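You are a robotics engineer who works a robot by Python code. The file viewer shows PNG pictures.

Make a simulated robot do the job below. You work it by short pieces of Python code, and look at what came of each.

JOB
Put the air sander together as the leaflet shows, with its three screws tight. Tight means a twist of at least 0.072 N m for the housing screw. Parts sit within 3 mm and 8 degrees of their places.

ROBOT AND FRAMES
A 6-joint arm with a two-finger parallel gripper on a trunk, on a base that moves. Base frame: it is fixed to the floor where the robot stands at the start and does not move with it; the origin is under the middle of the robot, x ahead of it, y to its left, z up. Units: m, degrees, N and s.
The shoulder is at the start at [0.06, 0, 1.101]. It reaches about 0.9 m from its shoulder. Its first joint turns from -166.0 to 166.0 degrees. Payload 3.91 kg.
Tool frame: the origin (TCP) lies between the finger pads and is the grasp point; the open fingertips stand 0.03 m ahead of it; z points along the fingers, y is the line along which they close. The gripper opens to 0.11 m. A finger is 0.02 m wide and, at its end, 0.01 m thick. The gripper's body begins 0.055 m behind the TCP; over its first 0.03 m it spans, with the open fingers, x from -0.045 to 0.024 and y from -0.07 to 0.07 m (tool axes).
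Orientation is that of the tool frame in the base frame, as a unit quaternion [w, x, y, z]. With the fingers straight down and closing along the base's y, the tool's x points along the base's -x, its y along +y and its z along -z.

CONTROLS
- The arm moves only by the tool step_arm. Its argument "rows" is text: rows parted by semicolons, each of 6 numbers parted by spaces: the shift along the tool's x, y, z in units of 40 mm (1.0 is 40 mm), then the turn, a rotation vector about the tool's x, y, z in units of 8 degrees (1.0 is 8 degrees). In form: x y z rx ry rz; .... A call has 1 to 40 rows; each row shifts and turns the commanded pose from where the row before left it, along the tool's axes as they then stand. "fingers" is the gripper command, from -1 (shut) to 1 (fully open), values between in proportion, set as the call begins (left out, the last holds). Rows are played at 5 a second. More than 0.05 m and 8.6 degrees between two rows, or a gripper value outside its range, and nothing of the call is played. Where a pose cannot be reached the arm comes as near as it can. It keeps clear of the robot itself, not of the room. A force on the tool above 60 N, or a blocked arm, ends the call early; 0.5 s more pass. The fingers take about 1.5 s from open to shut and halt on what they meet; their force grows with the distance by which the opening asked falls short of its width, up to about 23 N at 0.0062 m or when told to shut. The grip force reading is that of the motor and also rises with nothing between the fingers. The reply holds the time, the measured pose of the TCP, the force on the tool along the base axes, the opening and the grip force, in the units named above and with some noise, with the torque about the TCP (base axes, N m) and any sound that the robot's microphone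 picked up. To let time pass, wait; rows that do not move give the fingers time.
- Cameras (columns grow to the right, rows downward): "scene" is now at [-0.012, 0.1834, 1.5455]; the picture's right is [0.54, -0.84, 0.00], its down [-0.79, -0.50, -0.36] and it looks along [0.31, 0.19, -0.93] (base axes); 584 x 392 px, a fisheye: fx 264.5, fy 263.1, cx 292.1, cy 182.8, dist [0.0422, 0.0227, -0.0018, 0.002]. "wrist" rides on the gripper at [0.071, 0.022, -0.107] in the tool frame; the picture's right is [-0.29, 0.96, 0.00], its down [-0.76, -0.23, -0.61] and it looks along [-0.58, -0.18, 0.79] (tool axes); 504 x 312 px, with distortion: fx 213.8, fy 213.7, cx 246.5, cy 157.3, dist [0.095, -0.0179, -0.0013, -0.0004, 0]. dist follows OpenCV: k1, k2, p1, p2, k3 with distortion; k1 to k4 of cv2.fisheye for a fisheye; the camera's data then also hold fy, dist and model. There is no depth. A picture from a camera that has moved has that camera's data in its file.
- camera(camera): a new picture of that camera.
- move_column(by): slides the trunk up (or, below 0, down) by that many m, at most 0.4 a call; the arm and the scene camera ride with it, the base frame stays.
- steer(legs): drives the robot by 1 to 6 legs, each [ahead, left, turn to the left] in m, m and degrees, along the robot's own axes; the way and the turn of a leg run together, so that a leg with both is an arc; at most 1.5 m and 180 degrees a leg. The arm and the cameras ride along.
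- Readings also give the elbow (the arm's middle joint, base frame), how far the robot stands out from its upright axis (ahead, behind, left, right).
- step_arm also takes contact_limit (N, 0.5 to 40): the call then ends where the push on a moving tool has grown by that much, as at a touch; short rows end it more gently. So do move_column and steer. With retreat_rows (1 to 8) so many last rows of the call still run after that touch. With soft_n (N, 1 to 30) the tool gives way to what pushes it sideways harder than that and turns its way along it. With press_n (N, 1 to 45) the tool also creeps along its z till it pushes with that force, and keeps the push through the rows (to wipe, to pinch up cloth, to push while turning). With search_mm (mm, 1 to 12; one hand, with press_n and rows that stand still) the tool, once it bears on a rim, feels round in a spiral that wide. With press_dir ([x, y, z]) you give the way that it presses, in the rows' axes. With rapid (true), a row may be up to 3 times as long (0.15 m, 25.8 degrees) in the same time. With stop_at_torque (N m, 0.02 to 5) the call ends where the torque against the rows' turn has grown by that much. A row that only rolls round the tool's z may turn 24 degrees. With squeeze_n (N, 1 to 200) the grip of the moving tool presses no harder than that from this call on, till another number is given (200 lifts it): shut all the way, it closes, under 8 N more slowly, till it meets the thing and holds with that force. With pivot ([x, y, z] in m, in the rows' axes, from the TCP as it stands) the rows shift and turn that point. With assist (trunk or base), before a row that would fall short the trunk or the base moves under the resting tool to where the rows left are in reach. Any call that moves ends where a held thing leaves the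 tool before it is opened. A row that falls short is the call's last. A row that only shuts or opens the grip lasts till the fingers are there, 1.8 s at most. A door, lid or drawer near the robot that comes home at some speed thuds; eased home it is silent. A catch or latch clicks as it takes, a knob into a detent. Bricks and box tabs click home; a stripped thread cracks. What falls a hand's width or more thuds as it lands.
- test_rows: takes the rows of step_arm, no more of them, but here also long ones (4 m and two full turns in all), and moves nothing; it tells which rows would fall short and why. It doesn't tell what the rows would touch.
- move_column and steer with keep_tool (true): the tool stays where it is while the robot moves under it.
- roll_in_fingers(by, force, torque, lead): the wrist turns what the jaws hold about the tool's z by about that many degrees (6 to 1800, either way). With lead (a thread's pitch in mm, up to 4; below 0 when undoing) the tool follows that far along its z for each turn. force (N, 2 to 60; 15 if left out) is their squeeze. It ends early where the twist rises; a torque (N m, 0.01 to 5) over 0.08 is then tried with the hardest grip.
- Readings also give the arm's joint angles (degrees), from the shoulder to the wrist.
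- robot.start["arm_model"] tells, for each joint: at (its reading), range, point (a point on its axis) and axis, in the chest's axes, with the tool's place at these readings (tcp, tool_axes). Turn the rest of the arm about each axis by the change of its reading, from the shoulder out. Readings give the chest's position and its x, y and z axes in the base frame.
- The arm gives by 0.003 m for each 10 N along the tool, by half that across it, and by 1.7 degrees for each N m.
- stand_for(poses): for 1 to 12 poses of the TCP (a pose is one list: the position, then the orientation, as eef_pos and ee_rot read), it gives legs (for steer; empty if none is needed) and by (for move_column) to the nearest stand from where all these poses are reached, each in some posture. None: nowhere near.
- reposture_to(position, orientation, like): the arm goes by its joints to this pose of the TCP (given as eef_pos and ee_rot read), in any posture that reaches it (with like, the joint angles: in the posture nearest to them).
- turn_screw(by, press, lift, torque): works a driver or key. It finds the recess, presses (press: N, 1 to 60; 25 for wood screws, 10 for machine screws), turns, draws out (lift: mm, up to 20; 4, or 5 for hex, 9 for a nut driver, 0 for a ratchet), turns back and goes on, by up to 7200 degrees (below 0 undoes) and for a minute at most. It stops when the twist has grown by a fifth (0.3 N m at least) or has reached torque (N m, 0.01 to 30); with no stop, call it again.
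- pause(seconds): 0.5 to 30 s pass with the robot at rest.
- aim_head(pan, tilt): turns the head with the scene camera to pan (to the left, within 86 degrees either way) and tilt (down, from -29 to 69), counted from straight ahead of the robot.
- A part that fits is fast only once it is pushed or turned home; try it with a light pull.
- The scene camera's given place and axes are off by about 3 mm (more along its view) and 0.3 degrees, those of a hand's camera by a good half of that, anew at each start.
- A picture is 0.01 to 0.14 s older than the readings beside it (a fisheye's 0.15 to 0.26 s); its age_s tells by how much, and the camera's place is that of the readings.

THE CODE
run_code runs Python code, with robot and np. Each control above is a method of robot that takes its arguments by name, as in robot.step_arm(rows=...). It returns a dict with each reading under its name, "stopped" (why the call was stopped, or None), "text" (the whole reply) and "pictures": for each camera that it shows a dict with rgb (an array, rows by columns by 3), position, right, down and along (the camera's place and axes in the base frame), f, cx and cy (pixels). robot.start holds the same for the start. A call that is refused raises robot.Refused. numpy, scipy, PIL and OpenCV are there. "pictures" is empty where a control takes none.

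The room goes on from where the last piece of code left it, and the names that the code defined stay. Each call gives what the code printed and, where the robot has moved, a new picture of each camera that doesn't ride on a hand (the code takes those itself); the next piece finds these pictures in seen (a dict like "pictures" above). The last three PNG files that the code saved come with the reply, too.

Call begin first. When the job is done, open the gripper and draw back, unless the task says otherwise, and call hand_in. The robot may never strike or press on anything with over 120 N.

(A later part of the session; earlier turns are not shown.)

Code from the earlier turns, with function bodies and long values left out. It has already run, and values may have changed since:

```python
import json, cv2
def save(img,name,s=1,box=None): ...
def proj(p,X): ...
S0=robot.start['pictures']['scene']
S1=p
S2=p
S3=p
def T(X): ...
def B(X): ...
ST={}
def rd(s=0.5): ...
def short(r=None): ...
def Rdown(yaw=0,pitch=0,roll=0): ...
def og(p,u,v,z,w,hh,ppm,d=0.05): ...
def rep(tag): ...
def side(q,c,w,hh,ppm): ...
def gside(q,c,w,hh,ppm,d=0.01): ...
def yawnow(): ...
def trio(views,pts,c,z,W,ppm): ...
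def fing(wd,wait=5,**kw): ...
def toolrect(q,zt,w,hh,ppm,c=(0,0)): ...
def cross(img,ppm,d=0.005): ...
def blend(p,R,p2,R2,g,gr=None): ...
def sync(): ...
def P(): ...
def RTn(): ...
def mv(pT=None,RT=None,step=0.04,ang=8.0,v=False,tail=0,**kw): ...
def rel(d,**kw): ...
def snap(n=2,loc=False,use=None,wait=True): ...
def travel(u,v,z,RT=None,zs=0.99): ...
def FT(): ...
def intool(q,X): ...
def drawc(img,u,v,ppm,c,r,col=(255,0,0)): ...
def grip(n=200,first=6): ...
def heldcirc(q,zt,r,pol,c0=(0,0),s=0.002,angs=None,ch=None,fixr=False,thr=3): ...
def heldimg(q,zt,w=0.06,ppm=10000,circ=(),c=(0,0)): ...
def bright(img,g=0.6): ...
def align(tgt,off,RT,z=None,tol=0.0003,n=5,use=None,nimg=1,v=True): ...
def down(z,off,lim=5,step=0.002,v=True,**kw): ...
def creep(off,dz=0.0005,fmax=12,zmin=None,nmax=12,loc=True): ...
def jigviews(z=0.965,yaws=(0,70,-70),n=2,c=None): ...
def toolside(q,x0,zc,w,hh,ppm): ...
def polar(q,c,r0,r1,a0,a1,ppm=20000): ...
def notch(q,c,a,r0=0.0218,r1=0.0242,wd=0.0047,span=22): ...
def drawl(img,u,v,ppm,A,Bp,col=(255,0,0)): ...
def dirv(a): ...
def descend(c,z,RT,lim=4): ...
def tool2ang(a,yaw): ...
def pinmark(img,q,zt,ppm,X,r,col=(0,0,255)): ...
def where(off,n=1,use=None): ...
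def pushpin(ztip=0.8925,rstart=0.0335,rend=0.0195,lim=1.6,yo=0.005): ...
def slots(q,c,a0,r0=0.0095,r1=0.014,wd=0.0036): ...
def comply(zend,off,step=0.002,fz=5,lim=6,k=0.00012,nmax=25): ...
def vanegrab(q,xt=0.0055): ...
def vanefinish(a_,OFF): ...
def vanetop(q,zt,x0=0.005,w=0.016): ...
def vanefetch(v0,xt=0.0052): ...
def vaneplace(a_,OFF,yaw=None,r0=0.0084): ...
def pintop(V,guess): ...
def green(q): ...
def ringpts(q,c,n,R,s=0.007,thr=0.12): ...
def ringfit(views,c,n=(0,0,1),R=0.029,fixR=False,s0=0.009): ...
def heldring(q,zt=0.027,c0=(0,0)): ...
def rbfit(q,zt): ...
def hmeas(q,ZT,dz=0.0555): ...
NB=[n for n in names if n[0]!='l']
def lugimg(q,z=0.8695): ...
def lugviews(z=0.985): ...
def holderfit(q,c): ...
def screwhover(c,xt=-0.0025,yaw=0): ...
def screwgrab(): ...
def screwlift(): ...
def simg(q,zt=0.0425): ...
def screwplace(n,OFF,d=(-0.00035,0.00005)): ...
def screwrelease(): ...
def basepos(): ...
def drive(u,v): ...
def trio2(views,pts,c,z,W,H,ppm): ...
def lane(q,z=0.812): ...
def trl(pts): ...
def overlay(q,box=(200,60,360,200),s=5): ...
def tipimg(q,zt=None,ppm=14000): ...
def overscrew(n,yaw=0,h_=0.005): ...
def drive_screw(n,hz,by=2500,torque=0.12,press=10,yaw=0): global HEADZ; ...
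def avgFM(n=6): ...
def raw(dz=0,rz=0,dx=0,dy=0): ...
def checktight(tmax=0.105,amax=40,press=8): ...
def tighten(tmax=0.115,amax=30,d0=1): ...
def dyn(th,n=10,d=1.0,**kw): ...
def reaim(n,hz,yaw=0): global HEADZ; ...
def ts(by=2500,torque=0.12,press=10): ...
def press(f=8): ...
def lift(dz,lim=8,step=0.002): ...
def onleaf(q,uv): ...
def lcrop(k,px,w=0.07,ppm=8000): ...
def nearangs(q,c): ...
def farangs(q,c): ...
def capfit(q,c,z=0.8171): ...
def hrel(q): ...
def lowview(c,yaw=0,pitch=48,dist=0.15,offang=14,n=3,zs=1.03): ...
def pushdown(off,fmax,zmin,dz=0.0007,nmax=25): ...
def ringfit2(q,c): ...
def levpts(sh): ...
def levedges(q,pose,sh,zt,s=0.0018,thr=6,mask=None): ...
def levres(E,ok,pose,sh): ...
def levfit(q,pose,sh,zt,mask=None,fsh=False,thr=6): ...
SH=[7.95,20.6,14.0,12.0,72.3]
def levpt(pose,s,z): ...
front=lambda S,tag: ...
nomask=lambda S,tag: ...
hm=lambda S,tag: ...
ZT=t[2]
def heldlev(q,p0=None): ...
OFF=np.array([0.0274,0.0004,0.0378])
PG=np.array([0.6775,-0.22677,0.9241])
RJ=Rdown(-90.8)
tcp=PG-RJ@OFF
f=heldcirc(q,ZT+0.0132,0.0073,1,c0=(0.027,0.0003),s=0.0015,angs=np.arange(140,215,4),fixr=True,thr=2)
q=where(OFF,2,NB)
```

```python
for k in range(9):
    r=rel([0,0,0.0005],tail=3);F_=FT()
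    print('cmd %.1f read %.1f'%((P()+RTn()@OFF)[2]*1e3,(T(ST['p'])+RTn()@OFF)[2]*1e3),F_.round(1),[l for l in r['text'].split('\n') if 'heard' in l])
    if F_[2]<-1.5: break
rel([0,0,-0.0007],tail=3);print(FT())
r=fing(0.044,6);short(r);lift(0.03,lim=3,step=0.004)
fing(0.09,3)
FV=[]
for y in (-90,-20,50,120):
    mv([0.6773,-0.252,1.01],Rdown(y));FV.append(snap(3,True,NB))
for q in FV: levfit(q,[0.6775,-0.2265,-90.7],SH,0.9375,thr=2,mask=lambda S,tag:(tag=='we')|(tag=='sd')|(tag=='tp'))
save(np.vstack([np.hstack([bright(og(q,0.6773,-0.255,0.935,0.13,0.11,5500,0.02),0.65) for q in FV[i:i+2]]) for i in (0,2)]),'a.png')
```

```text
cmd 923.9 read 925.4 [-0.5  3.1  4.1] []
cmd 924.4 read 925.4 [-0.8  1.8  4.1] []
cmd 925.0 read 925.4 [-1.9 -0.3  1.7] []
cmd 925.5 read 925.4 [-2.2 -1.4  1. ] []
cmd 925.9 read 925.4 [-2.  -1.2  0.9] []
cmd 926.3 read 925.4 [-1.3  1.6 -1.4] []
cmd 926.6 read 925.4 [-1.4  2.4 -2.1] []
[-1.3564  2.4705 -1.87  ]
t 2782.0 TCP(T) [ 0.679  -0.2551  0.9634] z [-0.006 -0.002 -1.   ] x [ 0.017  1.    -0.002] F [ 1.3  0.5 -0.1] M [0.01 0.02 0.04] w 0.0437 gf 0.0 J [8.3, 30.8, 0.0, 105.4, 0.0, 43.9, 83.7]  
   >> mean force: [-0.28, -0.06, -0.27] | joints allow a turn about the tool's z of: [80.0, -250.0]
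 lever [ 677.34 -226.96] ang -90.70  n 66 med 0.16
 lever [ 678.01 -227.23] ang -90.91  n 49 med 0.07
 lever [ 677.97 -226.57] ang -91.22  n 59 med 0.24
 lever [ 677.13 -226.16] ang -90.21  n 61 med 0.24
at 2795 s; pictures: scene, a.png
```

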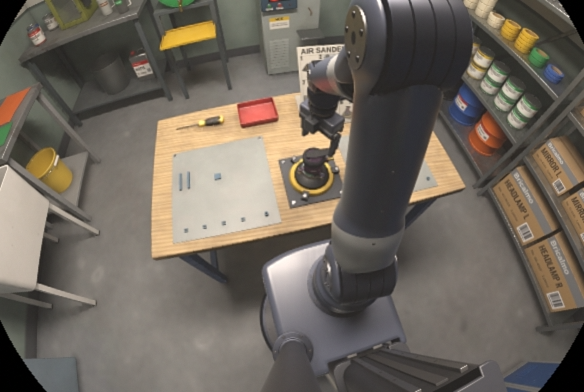

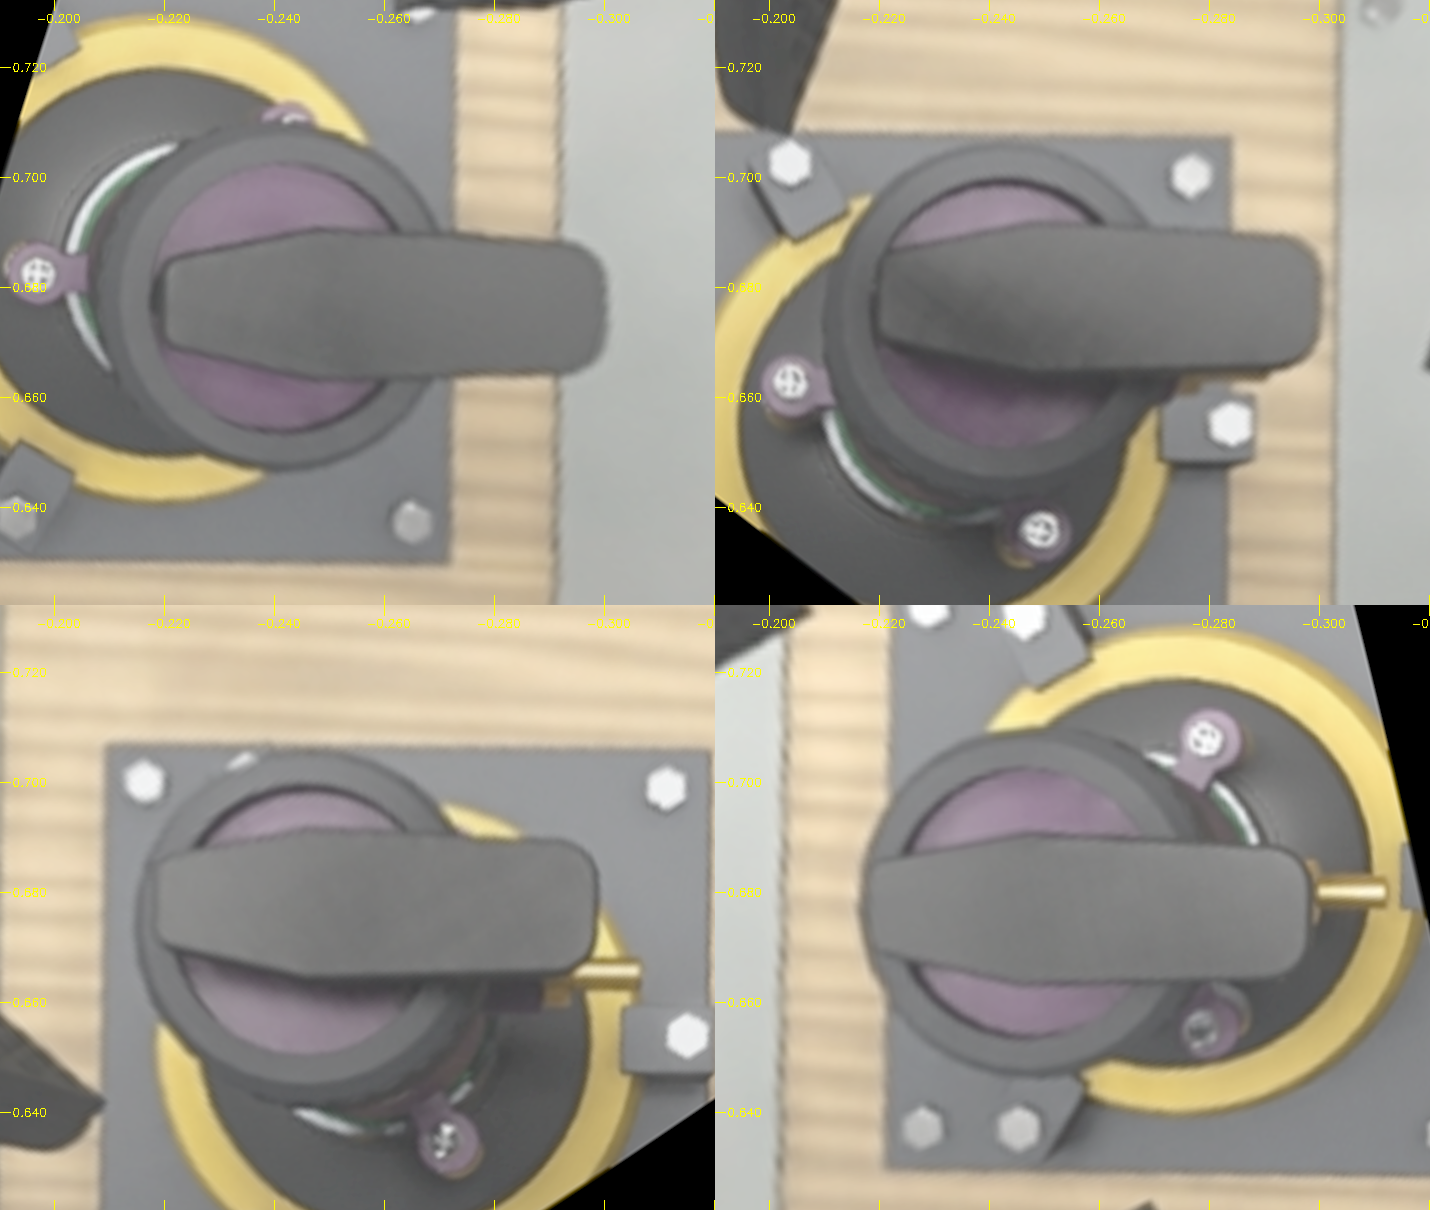

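```python
mv([0.6773,-0.25,1.03],Rdown(30));mv([0.6773,-0.25,1.03],Rdown(-55))
tcp,RT=lowview([0.6773,-0.2438,0.915],-50,55,0.20,16)
mv([tcp[0],tcp[1],1.03],RT);mv(tcp,RT,step=0.01,contact_limit=3);short()
q1=snap(4)
mv(np.r_[P()[:2],1.03]);mv([0.66,-0.23,1.03],Rdown(-50));mv([0.66,-0.25,1.03],Rdown(45))
tcp,RT=lowview([0.6773,-0.2438,0.915],42,55,0.20,16)
q2=None
try:
    mv([tcp[0],tcp[1],1.03],RT);mv(tcp,RT,step=0.01,contact_limit=3);short();q2=snap(4)
except Exception as e: print(e)
save(np.hstack([bright(gside(q,[0.6773,-0.2438,0.895],0.14,0.12,6000,0.01),0.6) for q in (q1,q2) if q]),'a.png')
```

```text
tcp [ 0.6345 -0.2021  0.9787] tips [ 0.6503 -0.2209  0.9615] cam [ 0.5688 -0.0896  0.9819] elev 19.5481983976645
t 2805.1 TCP(T) [ 0.6353 -0.2028  0.9769] z [ 0.53  -0.625 -0.573] x [-0.366  0.441 -0.819] F [ 0.7  0.1 -0.6] M [-0.02 -0.03 -0.02] w 0.0898 gf 0.1 J [-30.4, 33.9, 0.0, 127.8, -85.5, 54.3, 157.8]  
   >> joints allow a turn about the tool's z of: [10.0, -330.0]
tcp [ 0.6371 -0.2881  0.9787] tips [ 0.6554 -0.2716  0.9615] cam [ 0.527  -0.3576  0.9819] elev 19.5481983976645
t 2815.5 TCP(T) [ 0.637  -0.2885  0.9805] z [ 0.611  0.545 -0.573] x [-0.427 -0.382 -0.819] F [-0.1  0.4  0.2] M [-0.02 -0.    0.  ] w 0.0898 gf 0.0 J [44.4, 34.5, 0.0, 123.8, 79.9, 56.0, -153.6]  
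   >> joints allow a turn about the tool's z of: [320.0, -10.0]
at 2816 s; pictures: scene, a.png
```

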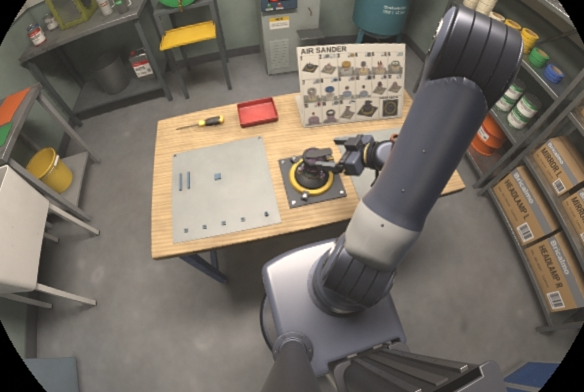

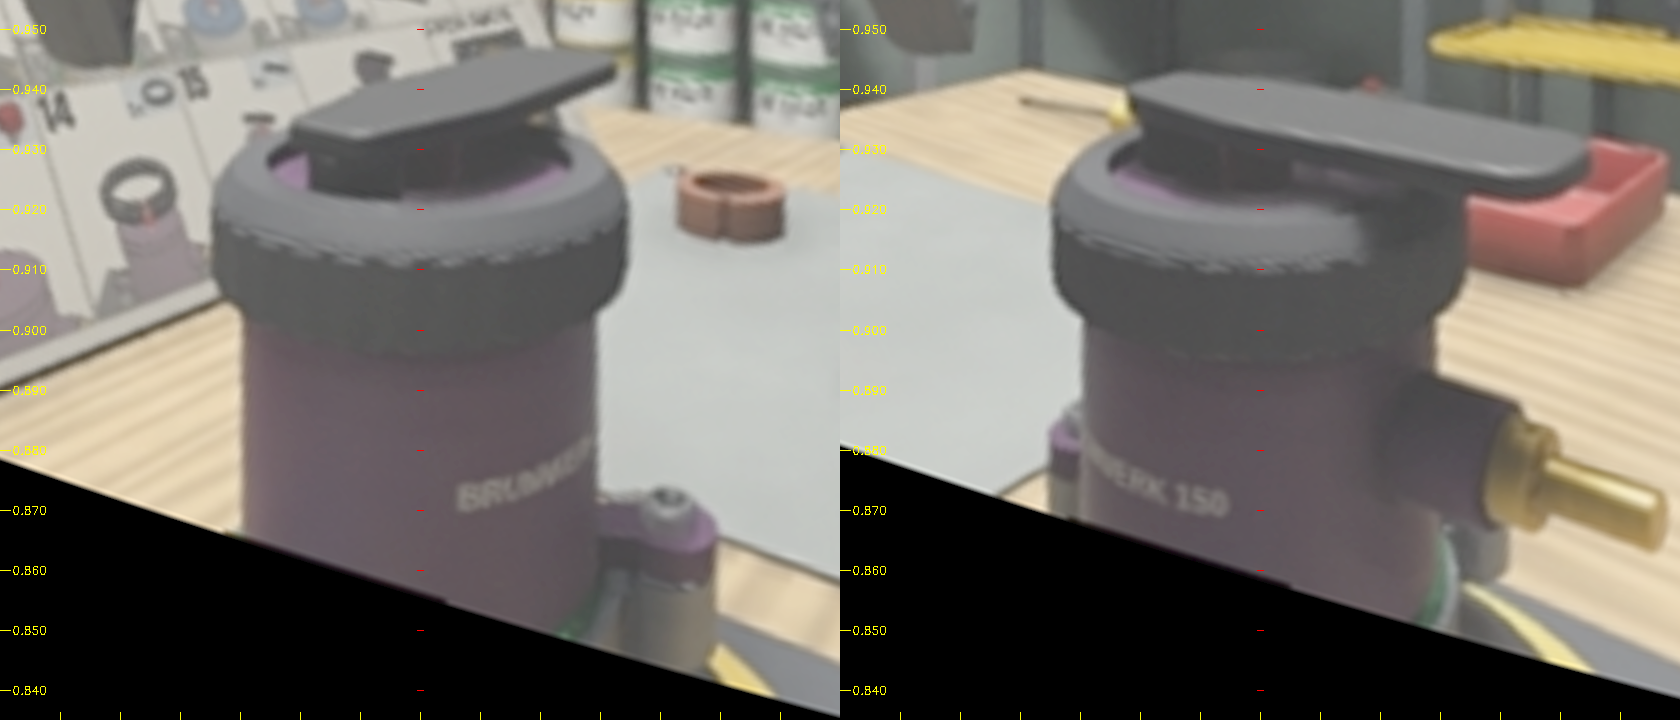

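```python
mv(np.r_[P()[:2],1.05]);mv([0.64,-0.27,1.08],Rdown(42));mv([0.62,-0.10,1.16],Rdown(0));fing(0.11,5)
drive(0,0)
mv([0.36,0.25,1.16],Rdown(30));short()
s=robot.camera(camera='scene')['pictures']['scene']
s0=robot.start['pictures']['scene'] if 'pictures' in robot.start else S0
def tv(p):
    xs=np.linspace(0.36,-0.78,1140);ys=np.linspace(1.13,0.48,650)
    G=np.stack([np.tile(ys[:,None],(1,len(xs))),np.tile(xs[None],(len(ys),1)),np.full((len(ys),len(xs)),0.81)],2)
    uv=proj(p,B(G.reshape(-1,3))).reshape(len(ys),len(xs),2).astype(np.float32)
    return cv2.remap(p['rgb'],uv[...,0],uv[...,1],cv2.INTER_CUBIC)
cands=[('S0',S0),('S1',S1),('S2',S2),('S3',S3)]
save(np.vstack([np.hstack([c[1]['rgb'] for c in cands[:2]]),np.hstack([c[1]['rgb'] for c in cands[2:]])]),'b.png')
save(tv(s),'a.png')
```

```text
t 2825.1 TCP(T) [0.3678 0.1156 1.1618] z [-0.001 -0.002 -1.   ] x [-1.    -0.006  0.001] F [ 0.2 -1.5 -0.3] M [-0.01 -0.01  0.02] w 0.1095 gf 0.0 J [-18.4, 6.0, 0.0, 96.6, -0.1, 77.5, 19.4]  
(array([-0.0044,  0.0051]), 1.5)
t 2826.4 TCP(T) [0.3587 0.2507 1.1599] z [-0.001 -0.006 -1.   ] x [-0.865 -0.501  0.004] F [ 0.1 -0.2 -1.6] M [ 0.01 -0.02 -0.01] w 0.1095 gf 0.1 J [-37.9, 15.0, 0.0, 86.8, -0.2, 78.3, 9.2]  
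   >> joints allow a turn about the tool's z of: [160.0, -180.0]
at 2826 s; pictures: scene, b.png, a.png
```

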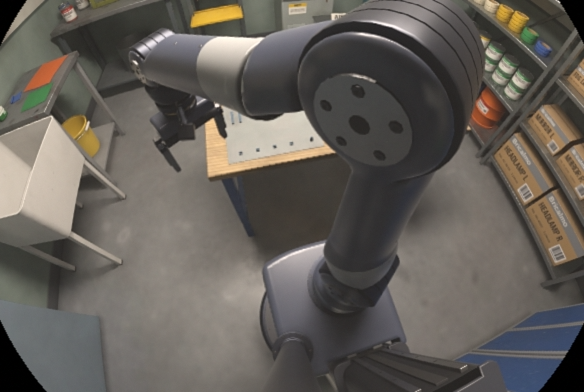

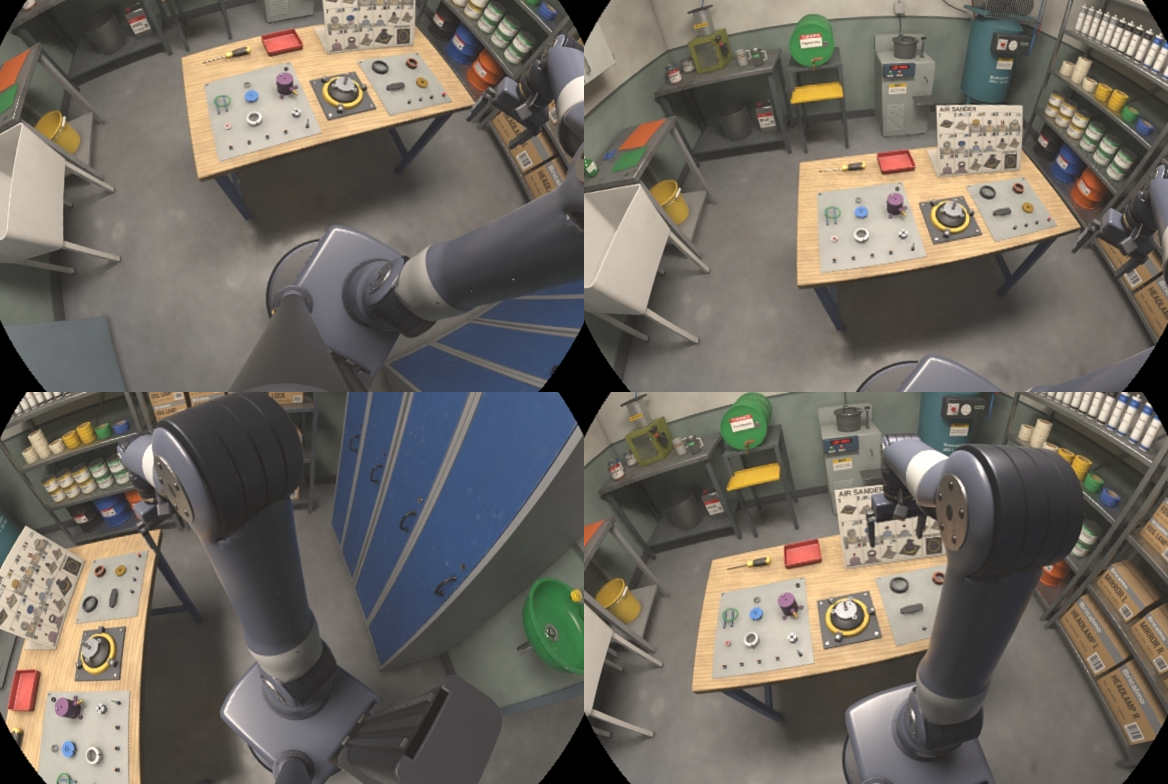

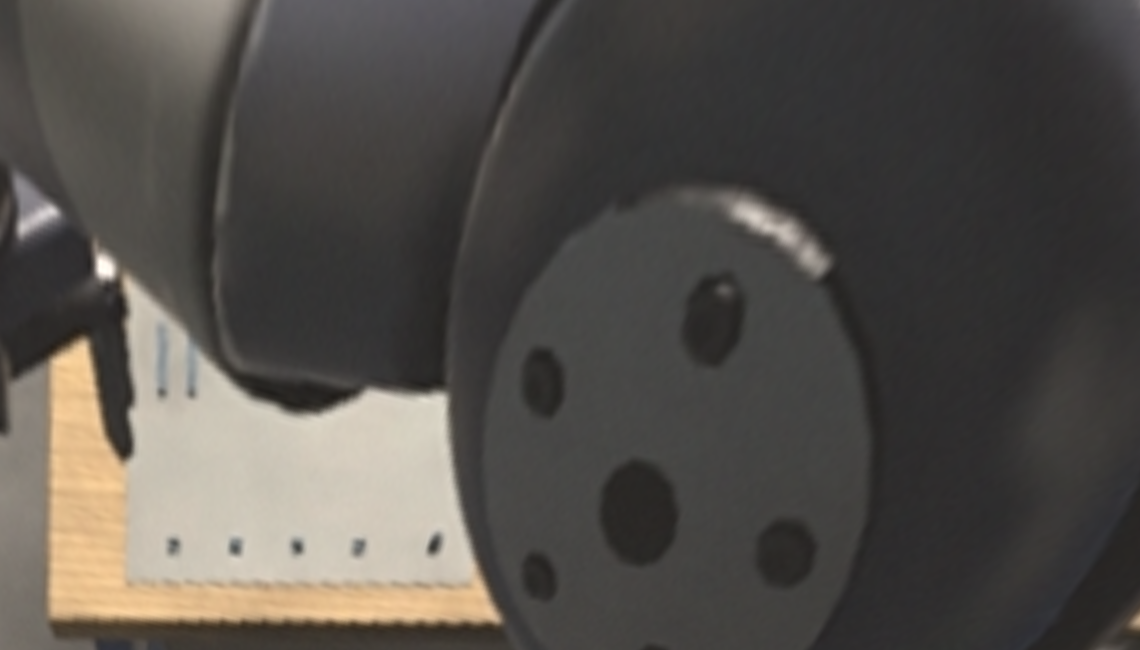

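```python
mv([0.42,0.0,1.16],Rdown(0));mv([0.36,-0.25,1.15],Rdown(-20));mv([0.26,-0.40,1.12],Rdown(-40));short();rd(1.0)
s=robot.camera(camera='scene')['pictures']['scene']
save(np.vstack([tv(S0),tv(s)]),'a.png')
```

```text
t 2832.4 TCP(T) [ 0.2605 -0.403   1.1222] z [ 0.001  0.004 -1.   ] x [-0.764  0.645  0.002] F [ 0.6  0.6 -0.6] M [ 0.03 -0.01 -0.01] w 0.1095 gf 0.1 J [65.0, 26.8, 0.0, 78.2, 0.2, 75.2, -23.6]  
   >> joints allow a turn about the tool's z of: [190.0, -140.0]
at 2833 s; pictures: scene, a.png
```

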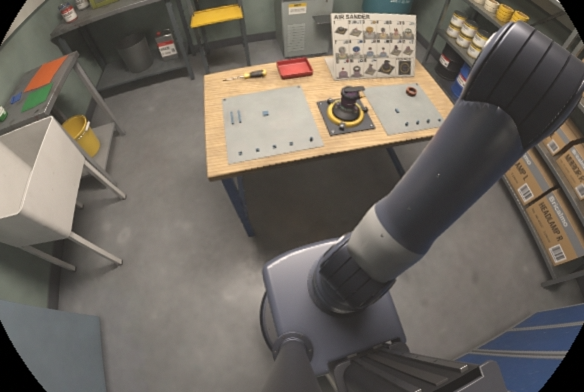

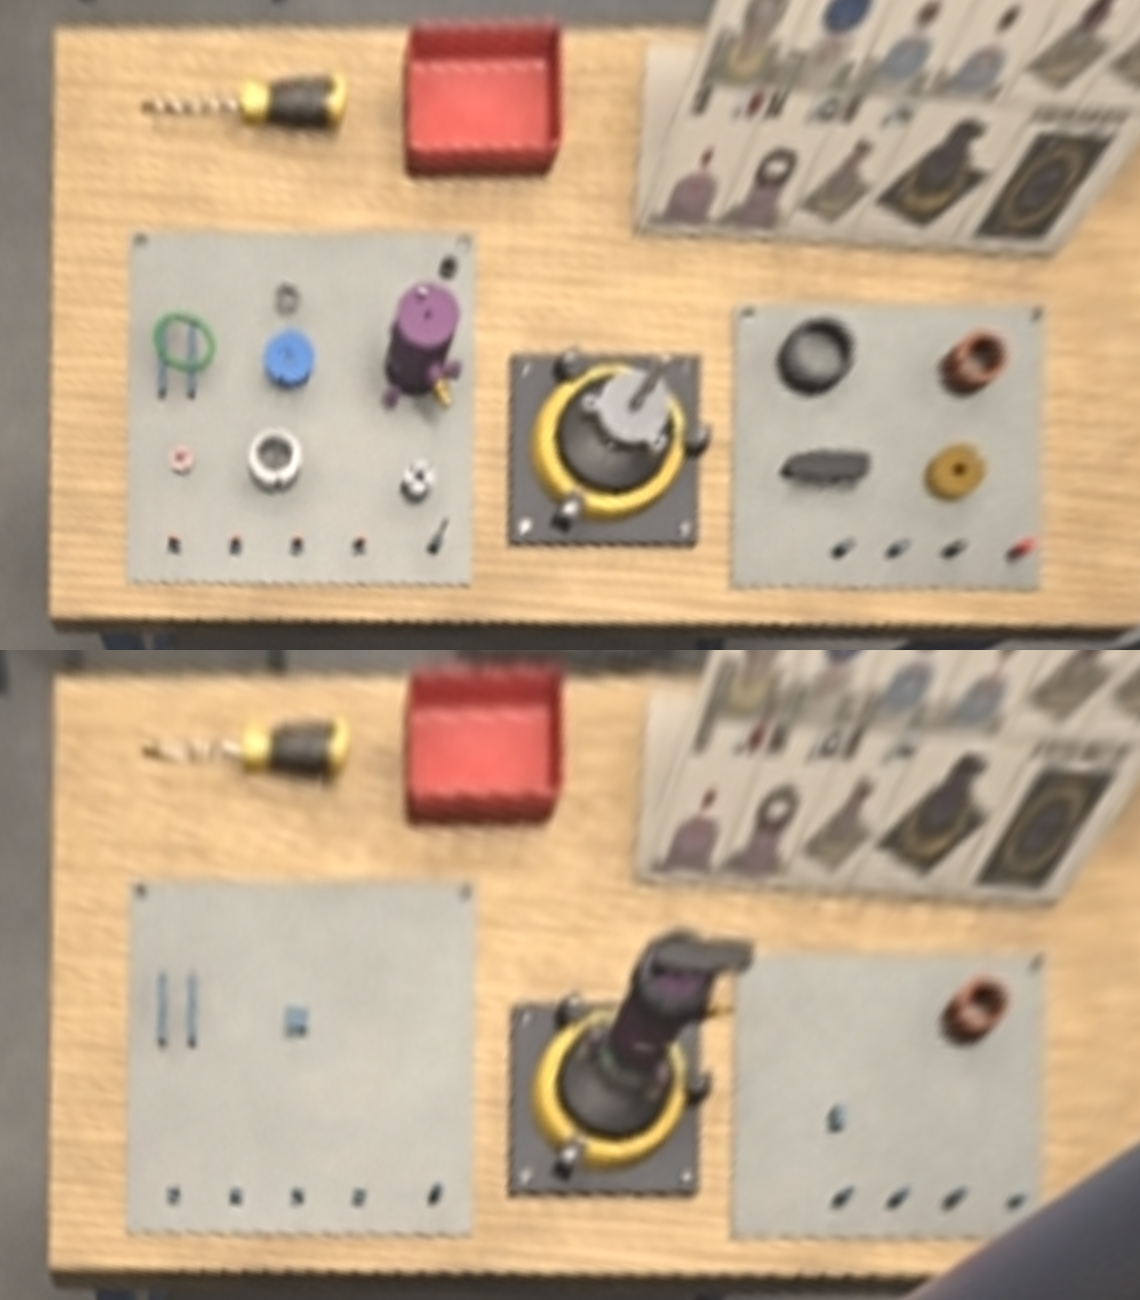

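Request:
hand_in()

```text
Handed in.
```

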